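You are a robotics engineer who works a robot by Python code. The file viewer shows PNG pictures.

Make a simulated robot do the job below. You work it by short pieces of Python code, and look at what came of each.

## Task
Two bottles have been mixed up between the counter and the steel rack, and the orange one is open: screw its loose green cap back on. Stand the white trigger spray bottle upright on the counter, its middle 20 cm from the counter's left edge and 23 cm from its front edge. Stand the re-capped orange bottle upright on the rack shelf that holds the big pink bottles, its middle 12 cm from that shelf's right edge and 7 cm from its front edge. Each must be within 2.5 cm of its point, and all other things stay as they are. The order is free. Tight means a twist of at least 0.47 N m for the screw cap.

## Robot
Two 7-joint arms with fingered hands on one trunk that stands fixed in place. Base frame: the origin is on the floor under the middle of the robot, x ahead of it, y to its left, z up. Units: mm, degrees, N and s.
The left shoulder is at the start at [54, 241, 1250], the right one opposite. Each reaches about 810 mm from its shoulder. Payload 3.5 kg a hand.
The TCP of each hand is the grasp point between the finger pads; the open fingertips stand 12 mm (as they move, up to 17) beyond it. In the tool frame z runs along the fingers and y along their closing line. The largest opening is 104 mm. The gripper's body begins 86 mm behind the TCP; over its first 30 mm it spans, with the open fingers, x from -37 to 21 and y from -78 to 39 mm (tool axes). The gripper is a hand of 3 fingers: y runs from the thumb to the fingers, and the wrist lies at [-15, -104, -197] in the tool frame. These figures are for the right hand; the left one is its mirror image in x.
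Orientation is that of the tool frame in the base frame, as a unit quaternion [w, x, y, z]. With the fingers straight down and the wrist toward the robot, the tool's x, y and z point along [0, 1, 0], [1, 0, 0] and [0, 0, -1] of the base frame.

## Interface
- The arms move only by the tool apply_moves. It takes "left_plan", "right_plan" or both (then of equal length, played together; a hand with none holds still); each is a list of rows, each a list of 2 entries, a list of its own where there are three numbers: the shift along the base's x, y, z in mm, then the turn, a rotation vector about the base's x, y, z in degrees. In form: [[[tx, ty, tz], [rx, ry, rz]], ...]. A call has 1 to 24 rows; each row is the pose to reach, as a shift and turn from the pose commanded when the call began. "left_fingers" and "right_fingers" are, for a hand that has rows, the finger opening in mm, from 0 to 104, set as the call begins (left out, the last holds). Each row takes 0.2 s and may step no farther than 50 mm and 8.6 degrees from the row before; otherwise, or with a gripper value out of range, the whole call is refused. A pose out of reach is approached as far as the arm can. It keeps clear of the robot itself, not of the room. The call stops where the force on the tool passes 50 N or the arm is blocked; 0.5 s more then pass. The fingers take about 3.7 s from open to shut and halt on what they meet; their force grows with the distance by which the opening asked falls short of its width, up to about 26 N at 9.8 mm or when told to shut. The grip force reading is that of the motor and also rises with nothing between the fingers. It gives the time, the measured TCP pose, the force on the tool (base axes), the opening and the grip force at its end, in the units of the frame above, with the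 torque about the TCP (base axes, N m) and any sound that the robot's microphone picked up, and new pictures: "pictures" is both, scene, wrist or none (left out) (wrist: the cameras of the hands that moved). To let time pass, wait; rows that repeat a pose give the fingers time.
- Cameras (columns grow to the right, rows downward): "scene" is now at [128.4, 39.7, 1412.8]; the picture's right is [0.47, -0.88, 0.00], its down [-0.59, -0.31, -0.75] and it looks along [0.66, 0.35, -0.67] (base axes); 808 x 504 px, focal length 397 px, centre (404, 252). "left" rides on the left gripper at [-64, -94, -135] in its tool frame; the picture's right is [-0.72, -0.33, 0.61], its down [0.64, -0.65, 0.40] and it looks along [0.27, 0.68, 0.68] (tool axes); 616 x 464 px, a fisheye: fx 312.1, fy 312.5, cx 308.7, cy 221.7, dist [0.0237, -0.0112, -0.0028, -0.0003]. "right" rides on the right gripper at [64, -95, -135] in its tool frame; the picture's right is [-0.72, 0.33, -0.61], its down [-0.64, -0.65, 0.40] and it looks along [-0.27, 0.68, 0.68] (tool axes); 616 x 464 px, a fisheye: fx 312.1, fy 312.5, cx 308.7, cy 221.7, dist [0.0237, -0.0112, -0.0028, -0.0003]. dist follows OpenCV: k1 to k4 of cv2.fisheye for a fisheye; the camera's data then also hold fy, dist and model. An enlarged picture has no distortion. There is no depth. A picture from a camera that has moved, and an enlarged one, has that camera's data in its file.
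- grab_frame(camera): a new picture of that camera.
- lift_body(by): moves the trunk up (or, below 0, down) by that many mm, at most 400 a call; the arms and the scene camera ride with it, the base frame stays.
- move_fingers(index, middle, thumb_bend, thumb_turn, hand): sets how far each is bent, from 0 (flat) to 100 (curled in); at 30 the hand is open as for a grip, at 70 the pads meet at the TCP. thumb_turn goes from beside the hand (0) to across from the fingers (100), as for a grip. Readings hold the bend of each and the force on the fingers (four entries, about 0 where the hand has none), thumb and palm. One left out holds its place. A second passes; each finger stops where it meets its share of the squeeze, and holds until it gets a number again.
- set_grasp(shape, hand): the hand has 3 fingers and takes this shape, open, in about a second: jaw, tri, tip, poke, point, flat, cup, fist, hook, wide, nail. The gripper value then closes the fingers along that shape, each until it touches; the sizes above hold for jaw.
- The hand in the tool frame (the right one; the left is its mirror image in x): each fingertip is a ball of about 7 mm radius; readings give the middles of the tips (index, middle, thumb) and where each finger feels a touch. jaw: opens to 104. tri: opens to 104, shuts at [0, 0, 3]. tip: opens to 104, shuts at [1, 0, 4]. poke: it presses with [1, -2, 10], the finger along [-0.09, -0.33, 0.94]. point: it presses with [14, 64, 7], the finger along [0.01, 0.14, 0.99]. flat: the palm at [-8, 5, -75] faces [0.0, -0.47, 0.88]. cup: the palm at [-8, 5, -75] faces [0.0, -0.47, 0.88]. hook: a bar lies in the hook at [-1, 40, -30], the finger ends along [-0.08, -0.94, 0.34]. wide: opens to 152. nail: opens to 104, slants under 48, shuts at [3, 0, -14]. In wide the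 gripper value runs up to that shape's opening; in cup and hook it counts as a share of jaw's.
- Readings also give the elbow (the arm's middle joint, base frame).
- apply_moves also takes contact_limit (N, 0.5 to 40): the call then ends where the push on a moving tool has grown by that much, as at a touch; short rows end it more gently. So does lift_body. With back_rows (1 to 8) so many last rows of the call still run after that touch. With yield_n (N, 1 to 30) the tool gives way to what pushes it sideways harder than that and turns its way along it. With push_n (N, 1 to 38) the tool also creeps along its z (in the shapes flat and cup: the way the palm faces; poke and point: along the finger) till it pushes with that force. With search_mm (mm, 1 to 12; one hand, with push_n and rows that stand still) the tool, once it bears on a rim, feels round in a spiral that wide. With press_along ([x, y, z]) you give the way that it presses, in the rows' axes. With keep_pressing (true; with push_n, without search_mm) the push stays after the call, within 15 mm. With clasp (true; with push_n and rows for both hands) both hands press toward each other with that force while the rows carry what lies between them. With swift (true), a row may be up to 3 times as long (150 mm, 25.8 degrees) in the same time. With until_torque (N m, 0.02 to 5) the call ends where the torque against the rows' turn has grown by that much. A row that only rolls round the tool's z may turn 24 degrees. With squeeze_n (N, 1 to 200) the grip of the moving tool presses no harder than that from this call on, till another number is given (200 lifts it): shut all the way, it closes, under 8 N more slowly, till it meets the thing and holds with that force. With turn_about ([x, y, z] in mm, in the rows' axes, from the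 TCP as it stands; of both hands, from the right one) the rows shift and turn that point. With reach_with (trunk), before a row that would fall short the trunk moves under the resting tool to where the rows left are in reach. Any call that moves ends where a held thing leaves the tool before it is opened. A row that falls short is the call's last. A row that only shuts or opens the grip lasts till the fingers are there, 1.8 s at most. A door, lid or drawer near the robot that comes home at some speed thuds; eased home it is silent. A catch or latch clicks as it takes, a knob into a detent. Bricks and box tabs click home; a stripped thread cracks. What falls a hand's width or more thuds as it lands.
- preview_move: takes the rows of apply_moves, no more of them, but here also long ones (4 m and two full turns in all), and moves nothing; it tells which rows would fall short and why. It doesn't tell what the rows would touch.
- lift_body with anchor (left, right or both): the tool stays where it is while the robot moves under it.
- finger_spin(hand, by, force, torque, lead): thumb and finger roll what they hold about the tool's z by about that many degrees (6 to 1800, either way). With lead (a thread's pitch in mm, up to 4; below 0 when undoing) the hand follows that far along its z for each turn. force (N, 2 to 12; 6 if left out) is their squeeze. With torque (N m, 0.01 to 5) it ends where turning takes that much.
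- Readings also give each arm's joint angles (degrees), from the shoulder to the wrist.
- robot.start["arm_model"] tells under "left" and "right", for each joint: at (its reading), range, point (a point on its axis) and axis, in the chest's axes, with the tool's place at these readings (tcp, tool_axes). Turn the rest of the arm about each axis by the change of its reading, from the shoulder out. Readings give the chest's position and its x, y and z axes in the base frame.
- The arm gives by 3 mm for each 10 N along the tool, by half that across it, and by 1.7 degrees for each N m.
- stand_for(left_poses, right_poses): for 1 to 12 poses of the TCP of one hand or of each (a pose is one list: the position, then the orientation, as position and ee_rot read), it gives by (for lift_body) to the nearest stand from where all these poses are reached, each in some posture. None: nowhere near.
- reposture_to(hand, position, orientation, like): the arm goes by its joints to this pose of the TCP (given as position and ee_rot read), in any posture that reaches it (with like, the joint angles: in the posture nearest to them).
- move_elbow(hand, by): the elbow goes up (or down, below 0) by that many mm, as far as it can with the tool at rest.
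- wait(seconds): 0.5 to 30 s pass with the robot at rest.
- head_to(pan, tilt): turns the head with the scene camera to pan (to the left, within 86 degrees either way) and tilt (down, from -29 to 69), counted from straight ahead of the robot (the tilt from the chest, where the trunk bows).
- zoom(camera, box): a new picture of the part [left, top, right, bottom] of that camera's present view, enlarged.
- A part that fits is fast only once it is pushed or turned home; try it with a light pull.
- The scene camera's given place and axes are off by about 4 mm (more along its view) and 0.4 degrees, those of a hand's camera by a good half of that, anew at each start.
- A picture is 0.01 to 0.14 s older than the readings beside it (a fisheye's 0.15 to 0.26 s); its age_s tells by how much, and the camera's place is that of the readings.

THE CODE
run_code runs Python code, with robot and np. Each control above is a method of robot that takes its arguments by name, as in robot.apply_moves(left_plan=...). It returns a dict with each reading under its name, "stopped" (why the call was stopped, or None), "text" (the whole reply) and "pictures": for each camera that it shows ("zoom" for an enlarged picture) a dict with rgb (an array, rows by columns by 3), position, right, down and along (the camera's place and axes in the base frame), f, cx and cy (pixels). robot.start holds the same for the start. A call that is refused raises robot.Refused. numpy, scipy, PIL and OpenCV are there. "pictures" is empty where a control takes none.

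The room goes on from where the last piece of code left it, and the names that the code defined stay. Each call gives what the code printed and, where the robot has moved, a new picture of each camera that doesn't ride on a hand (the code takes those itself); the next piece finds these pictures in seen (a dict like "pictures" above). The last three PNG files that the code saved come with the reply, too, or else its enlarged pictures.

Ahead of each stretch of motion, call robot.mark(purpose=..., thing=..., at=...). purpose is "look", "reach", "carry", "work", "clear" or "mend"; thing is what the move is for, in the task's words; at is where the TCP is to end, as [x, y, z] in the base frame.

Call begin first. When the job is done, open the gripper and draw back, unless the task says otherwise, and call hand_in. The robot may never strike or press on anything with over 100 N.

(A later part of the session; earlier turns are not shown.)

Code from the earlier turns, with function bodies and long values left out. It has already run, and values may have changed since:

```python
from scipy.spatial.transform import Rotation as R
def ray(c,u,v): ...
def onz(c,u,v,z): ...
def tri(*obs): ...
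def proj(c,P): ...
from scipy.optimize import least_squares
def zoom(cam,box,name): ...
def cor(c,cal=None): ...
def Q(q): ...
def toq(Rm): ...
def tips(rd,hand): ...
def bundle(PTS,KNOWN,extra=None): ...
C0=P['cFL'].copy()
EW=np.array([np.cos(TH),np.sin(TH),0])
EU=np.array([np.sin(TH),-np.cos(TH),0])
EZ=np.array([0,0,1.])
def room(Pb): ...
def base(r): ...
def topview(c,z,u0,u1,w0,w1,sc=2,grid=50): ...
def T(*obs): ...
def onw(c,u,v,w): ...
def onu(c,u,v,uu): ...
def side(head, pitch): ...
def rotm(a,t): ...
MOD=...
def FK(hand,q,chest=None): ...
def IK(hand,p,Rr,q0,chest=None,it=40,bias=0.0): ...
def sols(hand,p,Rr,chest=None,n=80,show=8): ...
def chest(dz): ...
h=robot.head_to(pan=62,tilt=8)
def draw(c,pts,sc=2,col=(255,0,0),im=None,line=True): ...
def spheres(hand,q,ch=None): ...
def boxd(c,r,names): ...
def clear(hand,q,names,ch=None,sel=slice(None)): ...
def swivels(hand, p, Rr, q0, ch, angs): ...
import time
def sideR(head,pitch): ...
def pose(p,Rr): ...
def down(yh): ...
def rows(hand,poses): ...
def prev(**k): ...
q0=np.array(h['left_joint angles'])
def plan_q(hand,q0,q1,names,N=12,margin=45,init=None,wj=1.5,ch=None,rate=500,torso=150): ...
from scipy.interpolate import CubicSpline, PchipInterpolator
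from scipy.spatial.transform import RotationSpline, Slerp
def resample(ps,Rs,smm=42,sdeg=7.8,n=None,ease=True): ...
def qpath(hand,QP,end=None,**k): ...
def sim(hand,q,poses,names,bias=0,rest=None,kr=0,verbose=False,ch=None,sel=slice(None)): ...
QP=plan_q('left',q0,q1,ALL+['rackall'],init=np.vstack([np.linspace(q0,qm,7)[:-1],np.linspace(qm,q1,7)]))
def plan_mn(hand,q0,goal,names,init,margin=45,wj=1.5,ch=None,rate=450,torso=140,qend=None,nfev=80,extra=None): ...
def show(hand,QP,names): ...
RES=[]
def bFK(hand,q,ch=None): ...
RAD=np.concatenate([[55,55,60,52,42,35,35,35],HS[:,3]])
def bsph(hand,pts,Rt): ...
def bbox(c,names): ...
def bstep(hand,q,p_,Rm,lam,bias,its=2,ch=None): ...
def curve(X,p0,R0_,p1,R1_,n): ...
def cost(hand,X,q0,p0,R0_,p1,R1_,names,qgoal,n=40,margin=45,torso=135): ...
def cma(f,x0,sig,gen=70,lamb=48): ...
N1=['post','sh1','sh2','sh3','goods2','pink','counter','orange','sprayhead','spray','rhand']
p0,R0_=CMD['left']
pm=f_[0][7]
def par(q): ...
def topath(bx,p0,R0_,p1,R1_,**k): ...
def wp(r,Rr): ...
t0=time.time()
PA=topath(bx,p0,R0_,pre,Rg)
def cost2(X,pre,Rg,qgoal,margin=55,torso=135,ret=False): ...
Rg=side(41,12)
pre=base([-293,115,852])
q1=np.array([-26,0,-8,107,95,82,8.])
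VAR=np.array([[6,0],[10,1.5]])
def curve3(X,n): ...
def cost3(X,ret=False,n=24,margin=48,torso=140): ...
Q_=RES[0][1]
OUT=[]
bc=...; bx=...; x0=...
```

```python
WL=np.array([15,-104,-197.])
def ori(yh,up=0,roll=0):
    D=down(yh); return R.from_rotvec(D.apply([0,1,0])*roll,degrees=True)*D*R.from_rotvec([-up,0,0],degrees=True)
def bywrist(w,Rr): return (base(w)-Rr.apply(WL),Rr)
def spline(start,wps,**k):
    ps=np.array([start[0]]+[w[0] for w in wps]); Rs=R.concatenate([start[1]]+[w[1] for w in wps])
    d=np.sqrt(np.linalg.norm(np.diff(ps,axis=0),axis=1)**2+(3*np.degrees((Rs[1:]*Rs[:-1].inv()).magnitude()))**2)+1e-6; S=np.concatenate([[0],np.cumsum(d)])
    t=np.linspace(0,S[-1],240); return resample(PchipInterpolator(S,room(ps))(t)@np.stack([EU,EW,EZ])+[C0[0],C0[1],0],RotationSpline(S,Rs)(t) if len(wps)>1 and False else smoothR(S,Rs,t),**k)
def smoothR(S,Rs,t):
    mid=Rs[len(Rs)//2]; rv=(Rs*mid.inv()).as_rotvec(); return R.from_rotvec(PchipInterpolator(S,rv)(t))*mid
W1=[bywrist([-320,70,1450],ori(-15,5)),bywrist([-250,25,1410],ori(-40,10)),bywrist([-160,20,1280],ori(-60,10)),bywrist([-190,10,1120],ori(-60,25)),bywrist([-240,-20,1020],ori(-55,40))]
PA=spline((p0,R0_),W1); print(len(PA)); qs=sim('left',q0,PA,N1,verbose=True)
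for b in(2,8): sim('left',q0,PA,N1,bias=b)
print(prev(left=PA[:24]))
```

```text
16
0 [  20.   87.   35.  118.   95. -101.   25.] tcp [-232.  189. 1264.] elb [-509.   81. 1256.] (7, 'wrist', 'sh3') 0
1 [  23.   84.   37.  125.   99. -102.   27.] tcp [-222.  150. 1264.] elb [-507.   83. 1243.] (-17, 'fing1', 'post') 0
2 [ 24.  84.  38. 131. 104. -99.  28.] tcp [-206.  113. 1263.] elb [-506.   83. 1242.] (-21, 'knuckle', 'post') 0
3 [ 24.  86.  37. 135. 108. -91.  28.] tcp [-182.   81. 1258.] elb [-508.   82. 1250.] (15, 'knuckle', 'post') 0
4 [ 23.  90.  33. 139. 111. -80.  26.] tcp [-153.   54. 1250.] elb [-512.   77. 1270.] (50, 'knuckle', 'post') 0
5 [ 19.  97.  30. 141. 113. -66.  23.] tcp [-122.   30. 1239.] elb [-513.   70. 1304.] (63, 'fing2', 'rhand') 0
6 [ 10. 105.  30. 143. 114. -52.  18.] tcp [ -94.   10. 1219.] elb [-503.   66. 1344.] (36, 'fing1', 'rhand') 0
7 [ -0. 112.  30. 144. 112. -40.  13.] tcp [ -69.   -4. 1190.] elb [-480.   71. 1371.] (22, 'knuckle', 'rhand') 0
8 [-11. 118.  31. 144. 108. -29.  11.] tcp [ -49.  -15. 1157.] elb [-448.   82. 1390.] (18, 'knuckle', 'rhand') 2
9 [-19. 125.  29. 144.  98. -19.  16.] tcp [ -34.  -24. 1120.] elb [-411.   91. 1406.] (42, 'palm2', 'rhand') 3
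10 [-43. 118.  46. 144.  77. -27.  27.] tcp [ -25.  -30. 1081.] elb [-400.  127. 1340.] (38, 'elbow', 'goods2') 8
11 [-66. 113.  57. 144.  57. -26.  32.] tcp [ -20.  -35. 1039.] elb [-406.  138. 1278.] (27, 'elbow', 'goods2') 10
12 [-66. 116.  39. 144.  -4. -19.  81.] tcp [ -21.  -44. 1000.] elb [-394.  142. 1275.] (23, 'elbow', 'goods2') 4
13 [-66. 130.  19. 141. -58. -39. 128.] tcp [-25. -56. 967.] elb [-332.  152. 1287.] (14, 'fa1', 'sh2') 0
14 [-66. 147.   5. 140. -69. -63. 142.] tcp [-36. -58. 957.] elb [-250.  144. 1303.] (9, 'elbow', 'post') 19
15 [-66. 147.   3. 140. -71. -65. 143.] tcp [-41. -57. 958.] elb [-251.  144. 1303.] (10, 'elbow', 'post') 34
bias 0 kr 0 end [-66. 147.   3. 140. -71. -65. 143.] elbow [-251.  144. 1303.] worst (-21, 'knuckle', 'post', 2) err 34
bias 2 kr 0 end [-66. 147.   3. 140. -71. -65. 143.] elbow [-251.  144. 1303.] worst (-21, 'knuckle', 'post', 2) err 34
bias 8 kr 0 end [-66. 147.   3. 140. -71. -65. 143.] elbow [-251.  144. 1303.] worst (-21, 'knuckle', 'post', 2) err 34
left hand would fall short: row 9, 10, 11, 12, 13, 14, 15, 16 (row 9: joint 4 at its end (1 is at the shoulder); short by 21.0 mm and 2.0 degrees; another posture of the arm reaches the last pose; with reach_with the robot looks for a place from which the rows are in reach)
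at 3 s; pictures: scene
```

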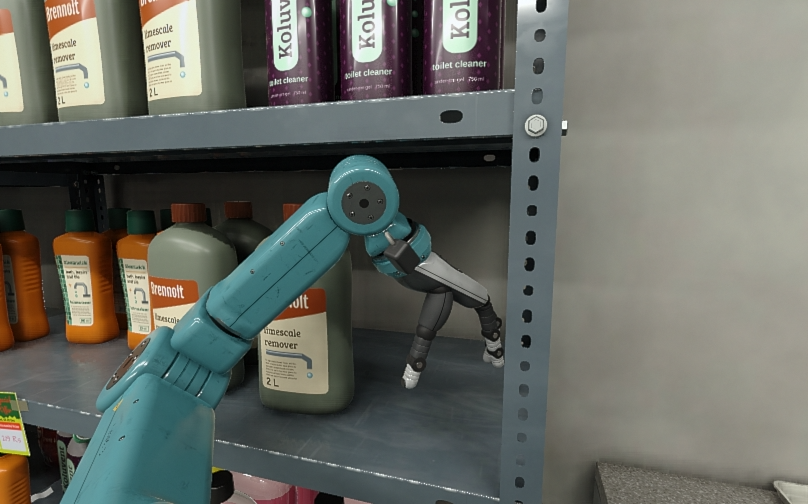

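```python
def traj4(X,K):
    hand='left'; B=len(X); q=np.tile(q0,(B,1)); lam=np.full(B,8.); bias=np.zeros(B); traj=[q]
    for i in range(1,7):
        q,e=bstep(hand,q,pm+X[:,:3]*i/6,(R.from_rotvec(X[:,3:6]/3*i/6,degrees=True)*R0_).as_matrix(),lam,bias,its=3); traj.append(q)
    for k in range(K):
        qa=traj[-1]; qb=X[:,6+7*k:13+7*k]/3
        for i in range(1,24//K+1): traj.append(qa+(qb-qa)*i/(24//K))
    pts,_,Rt=bFK(hand,qb); pb=pts[:,7]; Rb=R.from_matrix(Rt); rv=(Rg*Rb.inv()).as_rotvec(); q=qb
    for i in range(1,5):
        q,e=bstep(hand,q,pb+(pre-pb)*i/4,(R.from_rotvec(rv*i/4)*Rb).as_matrix(),lam,bias,its=3); traj.append(q)
    return np.stack(traj,1)
def res4(X,K,margin=55,torso=140):
    hand='left'; rg=MOD[hand][4]; Tq=traj4(X,K); B,n,_=Tq.shape
    pts,ax,Rt=bFK(hand,Tq.reshape(-1,7)); c=bsph(hand,pts,Rt); D=bbox(c,N1).reshape(B,n,-1); c=c.reshape(B,n,-1,3); tcp=pts[:,7].reshape(B,n,3); Rt=Rt.reshape(B,n,9)
    k=np.arange(n)[None,:,None]; m=np.minimum(np.minimum(margin,D[:,:1]+k*k*1.2),np.maximum(D[:,-1:],35)+(n-1-k)*3)
    r=[2*np.maximum(m-D,0),np.maximum(torso+RAD[2:]-np.hypot(c[:,:,2:,0]-10,c[:,:,2:,1]),0),6*np.maximum(np.abs(Tq-rg.mean(1))-(np.diff(rg)[:,0]/2-np.array([8,20,8,6,8,7,8])),0),
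       .5*(Tq[:,-1]-q1),np.diff(tcp,axis=1),.5*np.diff(pts[:,5].reshape(B,n,3),axis=1),100*np.diff(Rt,axis=1),1.5*np.diff(Tq,axis=1),5*np.maximum(40-Tq[:,30,5],0),3*np.maximum(Tq[:,30,0]*0+tcp[:,30,2]-25-tcp[:,6:31,2].min(1),0)]
    return np.concatenate([x.reshape(B,-1) for x in r],1)
def blsq(f,x0,n=80):
    def jac(x):
        F=f(np.vstack([x,x+np.eye(len(x))*.05])); return ((F[1:]-F[0])/.05).T
    return least_squares(lambda x:f(x[None])[0],x0,jac=jac,max_nfev=n,x_scale=10.)
xa=wp([-280,70,1265],down(-20)); OUT=[]
for K,x0 in[(2,np.concatenate([xa,3*QP[4],3*QP[10]])),(2,np.concatenate([xa,3*np.array([-35,45,20,137,85,-40,10]),3*Q_[12]])),(1,np.concatenate([xa,3*QP[10]]))]:
    so=blsq(lambda X:res4(X,K),x0); Tq=traj4(so.x[None],K)[0]; OUT.append((so,Tq)); print(K,so.cost,so.x[3:6]/3); show('left',Tq[::2],N1)
```

```text
2 54469.93491069657 [-6.165  6.177 80.698]
[ 19.  89.  33. 115.  94. -99.  25.] tcp [-235.  209. 1264.] elb [-511.   79. 1267.] wr [-320.  145. 1461.] (4, 'wrist', 'sh3')
[  20.   94.   35.  129.   93. -110.   63.] tcp [-240.  154. 1257.] elb [-514.   72. 1291.] wr [-289.   69. 1458.] (27, 'knuckle', 'post')
[  18.  107.   35.  137.  106. -114.  101.] tcp [-246.   99. 1250.] elb [-512.   50. 1358.] wr [-253.   11. 1456.] (50, 'palm2', 'post')
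[  17.  122.   35.  140.  125. -112.  134.] tcp [-251.   44. 1244.] elb [-495.   16. 1425.] wr [-220.  -28. 1453.] (77, 'fing2', 'sh2')
[   4.  101.   44.  140.  126. -109.  121.] tcp [-222.   18. 1202.] elb [-503.   73. 1325.] wr [-245.   25. 1425.] (56, 'fing1', 'sh2')
[  -9.   80.   53.  139.  126. -105.  107.] tcp [-212.   -4. 1178.] elb [-518.   70. 1215.] wr [-288.   75. 1374.] (30, 'elbow', 'sh2')
[ -22.   58.   62.  139.  127. -102.   93.] tcp [-221.  -14. 1161.] elb [-538.    6. 1122.] wr [-348.  101. 1305.] (48, 'fa1', 'sh2')
[-35.  37.  72. 139. 127. -99.  80.] tcp [-248.  -17. 1141.] elb [-553. -102. 1073.] wr [-423.   85. 1236.] (48, 'wrist', 'sh2')
[-48.  16.  81. 138. 128. -96.  66.] tcp [-294.  -27. 1117.] elb [-547. -229. 1077.] wr [-500.   22. 1192.] (79, 'wrist', 'sh2')
[-61.  -5.  90. 138. 128. -93.  52.] tcp [-355.  -54. 1100.] elb [-507. -344. 1127.] wr [-556.  -77. 1194.] (130, 'knuckle', 'sh2')
[-61.  -4.  74. 136. 122. -68.  47.] tcp [-342.   23. 1067.] elb [-507. -338. 1118.] wr [-540.  -61. 1130.] (87, 'fing2', 'sprayhead')
[-60.  -3.  58. 133. 115. -43.  42.] tcp [-338.   80. 1021.] elb [-505. -334. 1110.] wr [-509.  -57. 1069.] (43, 'fing2', 'sprayhead')
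[-60.  -2.  42. 131. 109. -18.  37.] tcp [-337.  108.  968.] elb [-503. -331. 1102.] wr [-467.  -68. 1013.] (42, 'fing2', 'pink')
[-59.  -1.  26. 129. 102.   7.  32.] tcp [-334.  107.  917.] elb [-499. -330. 1096.] wr [-417.  -94.  969.] (46, 'fing2', 'spray')
[-59.  -0.  10. 126.  96.  32.  26.] tcp [-329.   78.  881.] elb [-496. -330. 1092.] wr [-365. -135.  939.] (73, 'fing2', 'spray')
[-58.   1.  -6. 124.  89.  57.  21.] tcp [-324.   27.  867.] elb [-493. -331. 1090.] wr [-315. -188.  927.] (124, 'fing2', 'spray')
[-44.  -6.  -3. 118.  90.  64.  11.] tcp [-309.   71.  860.] elb [-433. -319. 1031.] wr [-257. -142.  904.] (88, 'fing2', 'spray')
[-28. -10.   2. 107.  87.  72.   7.] tcp [-293.  115.  852.] elb [-371. -283.  985.] wr [-202.  -88.  878.] (50, 'th3', 'post')
2 49482.946185162844 [-9.8    4.48  87.622]
[ 19.  89.  33. 115.  94. -99.  25.] tcp [-235.  209. 1264.] elb [-511.   79. 1267.] wr [-320.  145. 1461.] (4, 'wrist', 'sh3')
[  20.   94.   35.  129.   93. -109.   65.] tcp [-238.  155. 1258.] elb [-514.   72. 1293.] wr [-288.   69. 1458.] (28, 'knuckle', 'post')
[  18.  109.   35.  136.  106. -113.  106.] tcp [-241.  102. 1253.] elb [-511.   49. 1363.] wr [-250.   12. 1457.] (52, 'palm2', 'post')
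[  17.  123.   35.  138.  126. -111.  141.] tcp [-245.   48. 1247.] elb [-492.   14. 1430.] wr [-216.  -24. 1457.] (79, 'fing2', 'sh2')
[   4.  108.   42.  139.  126. -109.  131.] tcp [-225.   27. 1205.] elb [-493.   66. 1361.] wr [-226.   18. 1429.] (59, 'fing1', 'sh2')
[  -8.   93.   49.  139.  127. -108.  121.] tcp [-219.    4. 1175.] elb [-505.   82. 1280.] wr [-248.   59. 1389.] (46, 'knuckle', 'sh2')
[ -21.   78.   56.  139.  127. -106.  111.] tcp [-223.  -15. 1153.] elb [-526.   60. 1205.] wr [-283.   90. 1341.] (33, 'elbow', 'sh2')
[ -33.   62.   64.  140.  128. -104.  101.] tcp [-238.  -29. 1135.] elb [-554.    3. 1150.] wr [-332.  103. 1289.] (53, 'fa1', 'sh2')
[ -46.   47.   71.  140.  128. -103.   91.] tcp [-263.  -41. 1119.] elb [-579.  -78. 1126.] wr [-391.   92. 1245.] (51, 'wrist', 'sh2')
[ -58.   32.   78.  140.  129. -101.   81.] tcp [-297.  -55. 1107.] elb [-592. -171. 1137.] wr [-453.   58. 1220.] (57, 'wrist', 'sh2')
[-59.  30.  63. 140. 124. -78.  73.] tcp [-238.  -23. 1086.] elb [-586. -182. 1128.] wr [-437.   52. 1157.] (45, 'wrist', 'sh2')
[-59.  28.  47. 139. 119. -54.  64.] tcp [-197.    8. 1059.] elb [-580. -196. 1119.] wr [-416.   30. 1098.] (54, 'cam', 'sh2')
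[-59.  25.  31. 139. 114. -31.  56.] tcp [-172.   29. 1026.] elb [-574. -211. 1112.] wr [-391.   -8. 1048.] (52, 'fing1', 'post')
[-59.  23.  15. 139. 109.  -8.  48.] tcp [-162.   36.  988.] elb [-566. -227. 1106.] wr [-363.  -59. 1011.] (49, 'fing2', 'post')
[-59.  21.  -1. 138. 105.  15.  39.] tcp [-166.   23.  952.] elb [-558. -244. 1103.] wr [-335. -118.  990.] (61, 'fing2', 'post')
[-59.  19. -16. 138. 100.  38.  31.] tcp [-181.   -9.  924.] elb [-550. -262. 1102.] wr [-307. -182.  987.] (98, 'fing2', 'post')
[-48.   3. -12. 129. 100.  58.  12.] tcp [-237.   53.  888.] elb [-477. -302. 1047.] wr [-254. -160.  953.] (75, 'fing2', 'sprayhead')
[-28.  -7.  -1. 107.  90.  76.   7.] tcp [-293.  115.  852.] elb [-384. -272.  983.] wr [-202.  -88.  878.] (50, 'th3', 'post')
1 82329.8247462335 [ 7.185  6.279 84.73 ]
[ 19.  89.  33. 115.  94. -99.  25.] tcp [-235.  209. 1264.] elb [-511.   79. 1267.] wr [-320.  145. 1461.] (4, 'wrist', 'sh3')
[  19.   94.   34.  133.   91. -111.   65.] tcp [-245.  151. 1244.] elb [-513.   73. 1293.] wr [-279.   57. 1444.] (27, 'knuckle', 'post')
[  14.  112.   33.  142.  105. -114.  106.] tcp [-255.   94. 1225.] elb [-501.   47. 1381.] wr [-229.   -3. 1425.] (48, 'fing2', 'sh2')
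[   8.  131.   33.  145.  125. -109.  141.] tcp [-265.   37. 1205.] elb [-455.   16. 1458.] wr [-186.  -34. 1402.] (63, 'fing2', 'sh2')
[  2. 121.  29. 145. 123. -95. 131.] tcp [-223.   16. 1151.] elb [-465.   54. 1413.] wr [-192.    6. 1372.] (49, 'knuckle', 'sh2')
[ -4. 111.  25. 145. 120. -82. 121.] tcp [-182.  -13. 1115.] elb [-476.   79. 1362.] wr [-201.   38. 1332.] (55, 'wrist', 'post')
[-10. 101.  20. 144. 117. -68. 111.] tcp [-142.  -39. 1096.] elb [-489.   90. 1307.] wr [-211.   60. 1284.] (37, 'wrist', 'post')
[-16.  91.  16. 144. 114. -55. 101.] tcp [-107.  -56. 1089.] elb [-503.   86. 1252.] wr [-224.   70. 1232.] (34, 'wrist', 'post')
[-22.  81.  12. 143. 112. -41.  91.] tcp [ -79.  -60. 1088.] elb [-518.   67. 1200.] wr [-239.   67. 1178.] (21, 'fa1', 'sh2')
[-28.  71.   7. 143. 109. -28.  81.] tcp [ -61.  -52. 1086.] elb [-533.   35. 1155.] wr [-255.   51. 1128.] (44, 'fa1', 'sh2')
[-33.  61.   3. 143. 106. -14.  71.] tcp [ -54.  -34. 1077.] elb [-547.   -9. 1120.] wr [-271.   22. 1083.] (55, 'fing2', 'orange')
[-39.  52.  -1. 142. 104.  -1.  61.] tcp [ -62.  -11. 1060.] elb [-557.  -61. 1095.] wr [-285.  -16. 1046.] (51, 'fing2', 'orange')
[-45.  42.  -6. 142. 101.  13.  51.] tcp [ -84.   10. 1035.] elb [-562. -120. 1083.] wr [-296.  -61. 1020.] (64, 'knuckle', 'post')
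[-51.  32. -10. 141.  98.  26.  41.] tcp [-122.   22. 1003.] elb [-562. -181. 1082.] wr [-302. -110. 1005.] (57, 'fing2', 'post')
[-57.  22. -14. 141.  96.  40.  31.] tcp [-171.   20.  969.] elb [-553. -242. 1093.] wr [-303. -159. 1000.] (61, 'fing2', 'post')
[-63.  12. -19. 141.  93.  53.  21.] tcp [-230.   -0.  941.] elb [-536. -299. 1114.] wr [-297. -204. 1005.] (112, 'fing2', 'sprayhead')
[-47.  -0. -11. 128.  95.  64.   9.] tcp [-262.   57.  896.] elb [-463. -311. 1044.] wr [-247. -159.  950.] (71, 'fing2', 'sprayhead')
[-28.  -6.  -1. 107.  90.  76.   7.] tcp [-293.  115.  852.] elb [-385. -272.  983.] wr [-202.  -88.  878.] (50, 'th3', 'post')
at 3 s; pictures: none, as the robot has not moved
```

```python
CH0=(np.array(h['chest position']),np.array(h['chest axes'])); q00=np.array(h['left_joint angles'])
def res4(X,K,margin=55,torso=140):
    hand='left'; rg=MOD[hand][4]; Tq=traj4(X,K); B,n,_=Tq.shape
    pts,ax,Rt=bFK(hand,Tq.reshape(-1,7)); c=bsph(hand,pts,Rt); D=bbox(c,N1).reshape(B,n,-1); c=c.reshape(B,n,-1,3); tcp=pts[:,7].reshape(B,n,3); Rt=Rt.reshape(B,n,9)
    k=np.arange(n)[None,:,None]; m=np.minimum(np.minimum(margin,D[:,:1]+k*k*1.0),np.maximum(D[:,-1:],35)+(n-1-k)*3)
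    r=[3*np.maximum(m-D,0),np.maximum(torso+RAD[2:]-np.hypot(c[:,:,2:,0]-10,c[:,:,2:,1]),0),8*np.maximum(np.abs(Tq-rg.mean(1))-(np.diff(rg)[:,0]/2-np.array([8,20,8,5,8,7,8])),0),
       .5*(Tq[:,-1]-q1),np.diff(tcp,axis=1),.5*np.diff(pts[:,5].reshape(B,n,3),axis=1),100*np.diff(Rt,axis=1),1.5*np.diff(Tq,axis=1),5*np.maximum(40-Tq[:,30,5],0),3*np.maximum(Tq[:,30,0]*0+tcp[:,30,2]-25-tcp[:,6:31,2].min(1),0),.8*X[:,3:6]]
    return np.concatenate([x.reshape(B,-1) for x in r],1)
for dz in(110,):
    q=q00
    for d in np.linspace(0,dz,8): q,e,pts=IK('left',pm,R0_,q,(CH0[0]+[0,0,d],CH0[1]))
    CH=(CH0[0]+[0,0,dz],CH0[1]); q0=q; print(q0)
    q1=swivels('left',pre,Rg,[-16,0,-10,80,100,90,0],CH,[0])[0]; print(q1)
    for xb in([-45,10,-15,115,90,55,10],[-50,20,0,125,100,40,20]):
        so=blsq(lambda X:res4(X,1),np.concatenate([xa,3*np.array(xb)])); Tq=traj4(so.x[None],1)[0]; print(so.cost,so.x[3:6]/3); show('left',Tq[::2],N1)
CH=CH0; q0=q00
print(robot.stand_for(left_poses=[pose(pre,Rg),pose(base([-287,219,836]),Rg),pose(base([-66,27,1060]),side(-40,12)),pose(base([59,88,1020]),side(-42,12))])['text'])
for yh in(-30,0,30,60,90,110): print(yh,robot.stand_for(right_poses=[pose(base([59,88,1170]),down(yh))])['text'],robot.stand_for(right_poses=[pose(base([199,76,938]),down(yh))])['text'])
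for hd,pt in[(66,38),(66,30),(60,30),(60,20),(75,30)]: print(hd,pt,robot.stand_for(right_poses=[pose(base([200,231,1167]),sideR(hd,pt))])['text'])
```

```text
[  10.455   64.658   38.393  127.067   74.799 -105.565   20.202]
[-14.973   5.723 -15.031  74.528 100.448  88.023  29.511]
84072.08202176345 [  3.787 -23.923 -27.484]
[  10.   65.   38.  127.   75. -106.   20.] tcp [-235.  209. 1264.] elb [-487.   72. 1248.] wr [-319.  145. 1461.] (3, 'wrist', 'sh3')
[   3.   46.   58.  138.   77. -111.    3.] tcp [-268.  167. 1239.] elb [-472.   23. 1168.] wr [-378.   98. 1421.] (30, 'fing1', 'post')
[  -1.   31.   76.  143.   87. -114.  -16.] tcp [-300.  126. 1215.] elb [-451.  -36. 1115.] wr [-437.   56. 1378.] (48, 'th3', 'sh2')
[  -3.   19.   91.  141.  101. -119.  -35.] tcp [-333.   84. 1191.] elb [-427.  -89. 1085.] wr [-492.   21. 1334.] (52, 'fing2', 'sh2')
[  -7.   23.   82.  141.  106. -106.  -33.] tcp [-289.   88. 1216.] elb [-453.  -85. 1099.] wr [-466.   47. 1345.] (55, 'fing2', 'post')
[-12.  28.  73. 141. 110. -94. -30.] tcp [-243.   78. 1234.] elb [-476.  -81. 1114.] wr [-435.   68. 1348.] (42, 'fing2', 'post')
[-17.  32.  64. 141. 115. -82. -27.] tcp [-201.   57. 1247.] elb [-497.  -76. 1131.] wr [-403.   84. 1340.] (51, 'knuckle', 'post')
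[-22.  37.  55. 141. 120. -70. -24.] tcp [-166.   34. 1255.] elb [-515.  -70. 1149.] wr [-370.   93. 1324.] (52, 'palm2', 'post')
[-26.  41.  46. 140. 125. -58. -21.] tcp [-137.   13. 1258.] elb [-530.  -64. 1168.] wr [-341.   94. 1300.] (51, 'palm2', 'post')
[-31.  46.  37. 140. 129. -46. -18.] tcp [-114.   -2. 1254.] elb [-543.  -57. 1187.] wr [-318.   87. 1271.] (51, 'palm1', 'post')
[-36.  50.  28. 140. 134. -34. -15.] tcp [ -95.  -10. 1237.] elb [-553.  -50. 1206.] wr [-303.   72. 1237.] (48, 'fing2', 'rhand')
[-41.  55.  19. 140. 139. -22. -12.] tcp [ -82.  -15. 1205.] elb [-560.  -41. 1224.] wr [-296.   50. 1203.] (54, 'palm2', 'post')
[-45.  60.  10. 140. 144.  -9.  -9.] tcp [ -81.  -23. 1155.] elb [-565.  -32. 1243.] wr [-300.   21. 1171.] (64, 'fing2', 'orange')
[-50.  64.   1. 140. 148.   3.  -6.] tcp [ -98.  -38. 1091.] elb [-568.  -22. 1261.] wr [-313.  -13. 1145.] (79, 'knuckle', 'post')
[-55.  69.  -8. 140. 153.  15.  -4.] tcp [-139.  -65. 1022.] elb [-569.  -12. 1278.] wr [-336.  -49. 1127.] (115, 'knuckle', 'post')
[-59.  73. -17. 140. 158.  27.  -1.] tcp [-208. -105.  961.] elb [-567.   -0. 1293.] wr [-365.  -86. 1119.] (129, 'fa0', 'sh2')
[-52.  28. -18. 126. 124.  56.   2.] tcp [-250.    5.  907.] elb [-556. -205. 1190.] wr [-322. -157. 1044.] (107, 'fing2', 'sprayhead')
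[-16.   1.  -8.  75.  94.  83.  29.] tcp [-293.  115.  852.] elb [-370. -207. 1068.] wr [-202.  -88.  878.] (50, 'th3', 'post')
84072.082426371 [  3.787 -23.923 -27.484]
[  10.   65.   38.  127.   75. -106.   20.] tcp [-235.  209. 1264.] elb [-487.   72. 1248.] wr [-319.  145. 1461.] (3, 'wrist', 'sh3')
[   3.   46.   58.  138.   77. -111.    3.] tcp [-268.  167. 1239.] elb [-472.   23. 1168.] wr [-378.   98. 1421.] (30, 'fing1', 'post')
[  -1.   31.   76.  143.   87. -114.  -16.] tcp [-300.  126. 1215.] elb [-451.  -36. 1115.] wr [-437.   56. 1378.] (48, 'th3', 'sh2')
[  -3.   19.   91.  141.  101. -119.  -35.] tcp [-333.   84. 1191.] elb [-427.  -89. 1085.] wr [-492.   21. 1334.] (52, 'fing2', 'sh2')
[  -7.   23.   82.  141.  106. -106.  -33.] tcp [-289.   88. 1216.] elb [-453.  -85. 1099.] wr [-466.   47. 1345.] (55, 'fing2', 'post')
[-12.  28.  73. 141. 110. -94. -30.] tcp [-243.   78. 1234.] elb [-476.  -81. 1114.] wr [-435.   68. 1348.] (42, 'fing2', 'post')
[-17.  32.  64. 141. 115. -82. -27.] tcp [-201.   57. 1247.] elb [-497.  -76. 1131.] wr [-403.   84. 1340.] (51, 'knuckle', 'post')
[-22.  37.  55. 141. 120. -70. -24.] tcp [-166.   34. 1255.] elb [-515.  -70. 1149.] wr [-370.   93. 1324.] (52, 'palm2', 'post')
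[-26.  41.  46. 140. 125. -58. -21.] tcp [-137.   13. 1258.] elb [-530.  -64. 1168.] wr [-341.   94. 1300.] (51, 'palm2', 'post')
[-31.  46.  37. 140. 129. -46. -18.] tcp [-114.   -2. 1254.] elb [-543.  -57. 1187.] wr [-318.   87. 1271.] (51, 'palm1', 'post')
[-36.  50.  28. 140. 134. -34. -15.] tcp [ -95.  -10. 1237.] elb [-553.  -50. 1206.] wr [-303.   72. 1237.] (48, 'fing2', 'rhand')
[-41.  55.  19. 140. 139. -22. -12.] tcp [ -82.  -15. 1205.] elb [-560.  -41. 1224.] wr [-296.   50. 1203.] (54, 'palm2', 'post')
[-45.  60.  10. 140. 144.  -9.  -9.] tcp [ -81.  -23. 1155.] elb [-565.  -32. 1243.] wr [-300.   21. 1171.] (64, 'fing2', 'orange')
[-50.  64.   1. 140. 148.   3.  -6.] tcp [ -98.  -38. 1091.] elb [-568.  -22. 1261.] wr [-313.  -13. 1145.] (79, 'knuckle', 'post')
[-55.  69.  -8. 140. 153.  15.  -4.] tcp [-139.  -65. 1022.] elb [-569.  -12. 1278.] wr [-336.  -49. 1127.] (115, 'knuckle', 'post')
[-59.  73. -17. 140. 158.  27.  -1.] tcp [-208. -105.  961.] elb [-567.   -0. 1293.] wr [-365.  -86. 1119.] (129, 'fa0', 'sh2')
[-52.  28. -18. 126. 124.  56.   2.] tcp [-250.    5.  907.] elb [-556. -205. 1190.] wr [-322. -157. 1044.] (107, 'fing2', 'sprayhead')
[-16.   1.  -8.  75.  94.  83.  29.] tcp [-293.  115.  852.] elb [-370. -207. 1068.] wr [-202.  -88.  878.] (50, 'th3', 'post')
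by: None
-30 by: None by: -200.0
0 by: 0.0 by: -100.0
30 by: 0.0 by: -100.0
60 by: 0.0 by: -200.0
90 by: 0.0 by: -300.0
110 by: None by: -300.0
66 38 by: -100.0
66 30 by: -100.0
60 30 by: -100.0
60 20 by: -200.0
75 30 by: -100.0
at 3 s; pictures: scene
```

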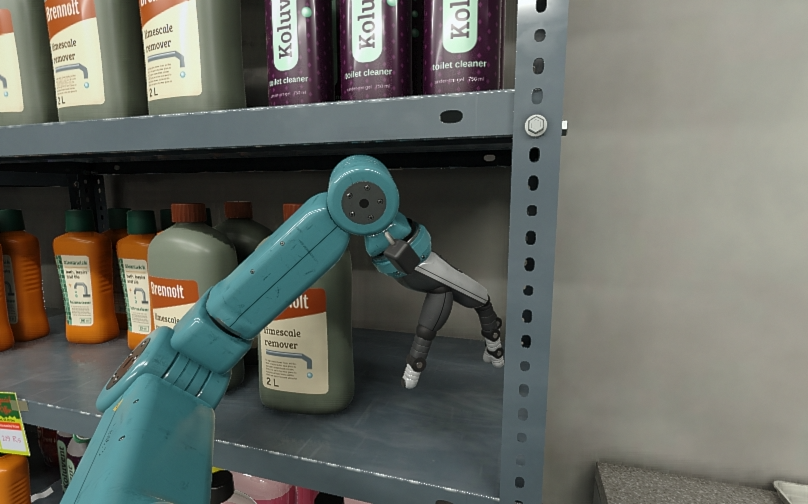

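```python
for nm,ps_ in[('pre',pose(pre,Rg)),('grasp',pose(base([-287,219,836]),Rg)),('out',pose(base([-285,70,870]),side(25,12))),('ho',pose(base([-75,-10,950]),side(-40,12)))]: print(nm,robot.stand_for(left_poses=[ps_])['text'])
def traj5(X,lam=8.,bias=0.,n=21):
    hand='left'; C=curve3(X,n); B=len(X); lam=np.full(B,lam); bias=np.full(B,bias); q=np.tile(q0,(B,1)); traj=[q]
    for i in range(1,n+1):
        q,e=bstep(hand,q,pm+C[:,i,:3],(R.from_rotvec(C[:,i,3:]/3,degrees=True)*R0_).as_matrix(),lam,bias,its=3); traj.append(q)
    qa=q; qb=X[:,18:25]/3
    for i in range(1,12): traj.append(qa+(qb-qa)*i/11)
    pts,_,Rt=bFK(hand,qb); pb=pts[:,7]; Rb=R.from_matrix(Rt); rv=(Rg*Rb.inv()).as_rotvec(); q=qb
    for i in range(1,5):
        q,e=bstep(hand,q,pb+(pre-pb)*i/4,(R.from_rotvec(rv*i/4)*Rb).as_matrix(),lam,bias,its=3); traj.append(q)
    return np.stack(traj,1)
def res5(X,margin=50,torso=145):
    hand='left'; rg=MOD[hand][4]; out=[]
    for bias in(0,2.):
        Tq=traj5(X,bias=bias); B,n,_=Tq.shape
        pts,ax,Rt=bFK(hand,Tq.reshape(-1,7)); c=bsph(hand,pts,Rt); D=bbox(c,N1).reshape(B,n,-1); c=c.reshape(B,n,-1,3); tcp=pts[:,7].reshape(B,n,3); Rt=Rt.reshape(B,n,9)
        k=np.arange(n)[None,:,None]; m=np.minimum(np.minimum(margin+15*(k>21),D[:,:1]+k*k*1.0),np.maximum(D[:,-1:],35)+(n-1-k)*3)
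        out+=[4*np.maximum(m-D,0),np.maximum(torso+RAD[2:]-np.hypot(c[:,:,2:,0]-10,c[:,:,2:,1]),0),12*np.maximum(np.abs(Tq-rg.mean(1))-(np.diff(rg)[:,0]/2-np.array([8,23,8,6,8,6,8])),0),
         .3*(Tq[:,-1]-q1),1.5*np.diff(tcp,axis=1),2*np.diff(tcp,2,axis=1),100*np.diff(Rt,axis=1),1.5*np.diff(Tq,axis=1),5*np.maximum(40-Tq[:,32,5],0),5*np.maximum(Tq[:,:22,5]+40,0),3*np.maximum(tcp[:,32,2]-25-tcp[:,21:33,2].min(1),0)]
    return np.concatenate([x.reshape(B,-1) for x in out],1)
q1=np.array([-26,8,-14,107,100,92,8.]); OUT=[]
for x0 in (np.concatenate([par(QP[2]),par(QP[4]),par(QP[6]),3*QP[10]]),
           np.concatenate([wp([-260,60,1230],down(0)),wp([-260,20,1100],down(-10)),wp([-260,0,900],down(-10)),3*QP[10]]),
           np.concatenate([wp([-240,60,1240],down(-10)),par(Q_[2]),par(Q_[3]),3*Q_[12]])):
    so=blsq(res5,x0,60); Tq=traj5(so.x[None])[0]; OUT.append((so,Tq)); print(so.cost,(so.x[:18].reshape(3,6)[:,3:]/3).round()); show('left',Tq[::2],N1)
```

```text
pre by: 0.0
grasp by: 0.0
out by: 0.0
ho by: 0.0
363651.2893619434 [[ -25.  -26.   20.]
 [ -64.  -90.  -42.]
 [-129.   56.   53.]]
[ 19.  89.  33. 115.  94. -99.  25.] tcp [-235.  209. 1264.] elb [-511.   79. 1267.] wr [-320.  145. 1461.] (4, 'wrist', 'sh3')
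[  18.   86.   33.  119.   88. -101.   42.] tcp [-225.  207. 1250.] elb [-508.   82. 1251.] wr [-312.  135. 1443.] (21, 'wrist', 'sh3')
[  19.   77.   37.  127.   81. -106.   55.] tcp [-222.  200. 1237.] elb [-498.   86. 1204.] wr [-320.  114. 1419.] (11, 'elbow', 'sh2')
[  18.   58.   51.  138.   74. -112.   53.] tcp [-230.  181. 1224.] elb [-467.   74. 1114.] wr [-360.   76. 1373.] (8, 'fa0', 'sh2')
[  17.   29.   77.  146.   83. -108.   28.] tcp [-256.  144. 1212.] elb [-391.   13. 1005.] wr [-438.   34. 1281.] (41, 'th3', 'sh2')
[  23.    9.   99.  133.  114. -106.   -1.] tcp [-296.   93. 1201.] elb [-306.  -33.  969.] wr [-506.   33. 1153.] (44, 'flange', 'sh2')
[  28.    5.  104.  117.  141. -110.   -7.] tcp [-339.   40. 1190.] elb [-273.  -37.  970.] wr [-519.   61. 1059.] (48, 'flange', 'sh2')
[  25.    1.  105.  112.  155. -109.    1.] tcp [-371.   -3. 1178.] elb [-269.  -56.  963.] wr [-517.   60. 1021.] (68, 'flange', 'sh2')
[  11.   -0.  104.  113.  156. -110.   14.] tcp [-383.  -27. 1166.] elb [-313. -115.  948.] wr [-549.   17. 1022.] (93, 'palm2', 'sh2')
[ -11.   -1.   99.  116.  148. -112.   36.] tcp [-380.  -36. 1152.] elb [-391. -193.  960.] wr [-584.  -18. 1063.] (80, 'knuckle', 'sh2')
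[ -34.    2.   85.  119.  144. -111.   71.] tcp [-366.  -35. 1138.] elb [-471. -257. 1016.] wr [-584.  -13. 1091.] (99, 'cam', 'sh2')
[-47.   2.  69. 122. 143. -96.  89.] tcp [-337.   -2. 1118.] elb [-498. -287. 1056.] wr [-553.  -13. 1064.] (62, 'cam', 'sh2')
[-50.   1.  56. 124. 138. -74.  85.] tcp [-300.   49. 1079.] elb [-500. -295. 1063.] wr [-508.  -17. 1030.] (73, 'cam', 'sh2')
[-53.   1.  43. 127. 132. -51.  80.] tcp [-273.   79. 1030.] elb [-500. -304. 1071.] wr [-462.  -36. 1002.] (61, 'fing2', 'sprayhead')
[-55.   0.  30. 130. 126. -29.  76.] tcp [-255.   88.  981.] elb [-500. -315. 1081.] wr [-417.  -66.  982.] (48, 'fing2', 'post')
[-58.   0.  18. 132. 121.  -7.  71.] tcp [-250.   78.  939.] elb [-500. -325. 1092.] wr [-375. -104.  973.] (58, 'fing2', 'post')
[-61.  -0.   5. 135. 115.  16.  67.] tcp [-256.   51.  911.] elb [-499. -336. 1104.] wr [-337. -148.  975.] (92, 'fing2', 'post')
[-46.   3.  -6. 131. 115.  59.  28.] tcp [-275.   83.  882.] elb [-471. -295. 1038.] wr [-262. -126.  960.] (66, 'fing2', 'spray')
[-28.  -3.  -4. 107.  92.  80.   7.] tcp [-293.  115.  852.] elb [-398. -259.  981.] wr [-202.  -88.  878.] (50, 'th3', 'post')
151561.58618820878 [[  -9.   14.   90.]
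 [ -51.  111.  103.]
 [-136.   64.  111.]]
[ 19.  89.  33. 115.  94. -99.  25.] tcp [-235.  209. 1264.] elb [-511.   79. 1267.] wr [-320.  145. 1461.] (4, 'wrist', 'sh3')
[  20.   94.   35.  131.   87. -110.   66.] tcp [-239.  167. 1264.] elb [-514.   73. 1289.] wr [-288.   58. 1454.] (32, 'knuckle', 'post')
[  16.  111.   35.  138.   99. -113.  106.] tcp [-239.  121. 1257.] elb [-506.   47. 1373.] wr [-240.    6. 1449.] (46, 'palm2', 'post')
[  10.  122.   36.  138.  119. -110.  135.] tcp [-233.   69. 1235.] elb [-479.   31. 1426.] wr [-202.   -6. 1443.] (58, 'fing2', 'sh2')
[   5.  121.   32.  138.  135. -101.  149.] tcp [-219.    8. 1190.] elb [-470.   46. 1419.] wr [-191.   18. 1412.] (59, 'cam', 'post')
[ -3. 106.  20. 143. 139. -87. 155.] tcp [-199.  -58. 1126.] elb [-487.   82. 1335.] wr [-209.   55. 1318.] (42, 'wrist', 'post')
[-18.  67.  13. 145. 122. -88. 160.] tcp [-178. -115. 1056.] elb [-522.   36. 1134.] wr [-246.   62. 1174.] (36, 'wrist', 'sh2')
[-36.  46.   8. 136. 112. -83. 143.] tcp [-163. -148.  995.] elb [-547.  -75. 1074.] wr [-289.   29. 1047.] (89, 'wrist', 'sprayhead')
[-46.  33.   8. 130. 109. -76. 128.] tcp [-159. -148.  954.] elb [-555. -154. 1070.] wr [-331.   -9.  985.] (125, 'cam', 'post')
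[-53.  22.  14. 127. 107. -68. 115.] tcp [-164. -122.  929.] elb [-552. -222. 1082.] wr [-371.  -44.  964.] (136, 'cam', 'sprayhead')
[-58.   8.  18. 126. 108. -58. 104.] tcp [-175.  -79.  915.] elb [-525. -294. 1091.] wr [-396.  -88.  952.] (156, 'cam', 'sprayhead')
[-58.   1.  16. 125. 109. -44.  94.] tcp [-180.  -35.  903.] elb [-502. -320. 1089.] wr [-386. -111.  942.] (147, 'fing2', 'counter')
[-57.   5.  11. 125. 109. -25.  83.] tcp [-182.   -1.  891.] elb [-510. -307. 1085.] wr [-370. -113.  939.] (128, 'fing2', 'post')
[-56.   8.   7. 125. 109.  -7.  73.] tcp [-192.   26.  880.] elb [-517. -293. 1081.] wr [-355. -117.  936.] (89, 'fing2', 'post')
[-55.  11.   2. 126. 109.  11.  62.] tcp [-209.   46.  870.] elb [-524. -279. 1078.] wr [-341. -123.  935.] (66, 'fing2', 'post')
[-54.  14.  -3. 126. 109.  29.  51.] tcp [-233.   59.  863.] elb [-530. -265. 1075.] wr [-330. -130.  934.] (77, 'fing2', 'post')
[-53.  18.  -8. 126. 109.  47.  40.] tcp [-264.   64.  858.] elb [-536. -251. 1074.] wr [-321. -139.  933.] (71, 'fing2', 'spray')
[-41.   7.  -9. 121. 106.  66.  18.] tcp [-278.   90.  855.] elb [-474. -267. 1023.] wr [-257. -124.  919.] (55, 'fing2', 'spray')
[-27.  -1.  -6. 107.  94.  82.   7.] tcp [-293.  115.  852.] elb [-405. -252.  980.] wr [-202.  -88.  878.] (50, 'th3', 'post')
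173212.11104003474 [[ -11.   36.   95.]
 [ -91.  136.   75.]
 [-130.   66.  103.]]
[ 19.  89.  33. 115.  94. -99.  25.] tcp [-235.  209. 1264.] elb [-511.   79. 1267.] wr [-320.  145. 1461.] (4, 'wrist', 'sh3')
[  18.  100.   33.  133.   93. -111.   74.] tcp [-245.  145. 1249.] elb [-513.   65. 1322.] wr [-265.   49. 1450.] (32, 'knuckle', 'post')
[  11.  119.   33.  137.  113. -112.  115.] tcp [-248.   82. 1229.] elb [-487.   39. 1409.] wr [-210.   10. 1437.] (47, 'fing2', 'sh2')
[   7.  124.   30.  138.  132. -105.  140.] tcp [-238.   20. 1198.] elb [-469.   37. 1429.] wr [-190.   15. 1417.] (67, 'cam', 'post')
[  5. 110.  21. 142. 140. -92. 150.] tcp [-208.  -42. 1151.] elb [-491.   69. 1360.] wr [-211.   47. 1356.] (50, 'wrist', 'post')
[ -8.  60.  17. 145. 124. -94. 159.] tcp [-163.  -98. 1091.] elb [-503.   35. 1103.] wr [-248.   69. 1214.] (36, 'fa1', 'sh2')
[-27.  30.   7. 133. 113. -88. 135.] tcp [-117. -140. 1029.] elb [-500. -123. 1013.] wr [-264.   28. 1030.] (86, 'cam', 'post')
[-32.  12.  -2. 114. 116. -85. 115.] tcp [ -85. -161.  977.] elb [-465. -216.  997.] wr [-262.  -48.  902.] (145, 'cam', 'post')
[-35.   5.  -0. 106. 117. -83. 105.] tcp [ -78. -156.  945.] elb [-450. -252. 1000.] wr [-274.  -84.  862.] (145, 'th3', 'counter')
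[-40.   4.   5. 111. 113. -75. 101.] tcp [ -93. -128.  928.] elb [-463. -270. 1017.] wr [-307.  -84.  878.] (146, 'th3', 'counter')
[-48.   1.  13. 122. 105. -63. 100.] tcp [-121.  -88.  920.] elb [-480. -299. 1048.] wr [-344.  -89.  924.] (135, 'fing2', 'counter')
[-53.   1.  13. 127.  99. -46.  96.] tcp [-138.  -48.  914.] elb [-489. -313. 1068.] wr [-352. -101.  946.] (114, 'fing2', 'counter')
[-54.   5.   9. 127. 101. -29.  86.] tcp [-146.  -16.  906.] elb [-505. -299. 1071.] wr [-347. -105.  945.] (113, 'fing2', 'counter')
[-55.  10.   5. 127. 102. -11.  75.] tcp [-162.   11.  896.] elb [-520. -283. 1076.] wr [-344. -111.  943.] (102, 'fing2', 'post')
[-55.  14.   1. 127. 103.   6.  65.] tcp [-186.   32.  885.] elb [-533. -267. 1081.] wr [-342. -118.  941.] (71, 'fing2', 'post')
[-56.  19.  -3. 127. 105.  24.  55.] tcp [-217.   47.  874.] elb [-546. -250. 1087.] wr [-342. -127.  940.] (68, 'fing2', 'post')
[-57.  23.  -7. 127. 106.  42.  45.] tcp [-255.   55.  866.] elb [-557. -232. 1094.] wr [-344. -136.  939.] (75, 'fing2', 'spray')
[-44.  10.  -9. 123. 107.  64.  18.] tcp [-274.   85.  859.] elb [-490. -264. 1033.] wr [-270. -129.  925.] (55, 'fing2', 'spray')
[-27.  -1.  -6. 107.  94.  82.   7.] tcp [-293.  115.  852.] elb [-405. -251.  980.] wr [-202.  -88.  878.] (50, 'th3', 'post')
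at 3 s; pictures: scene
```

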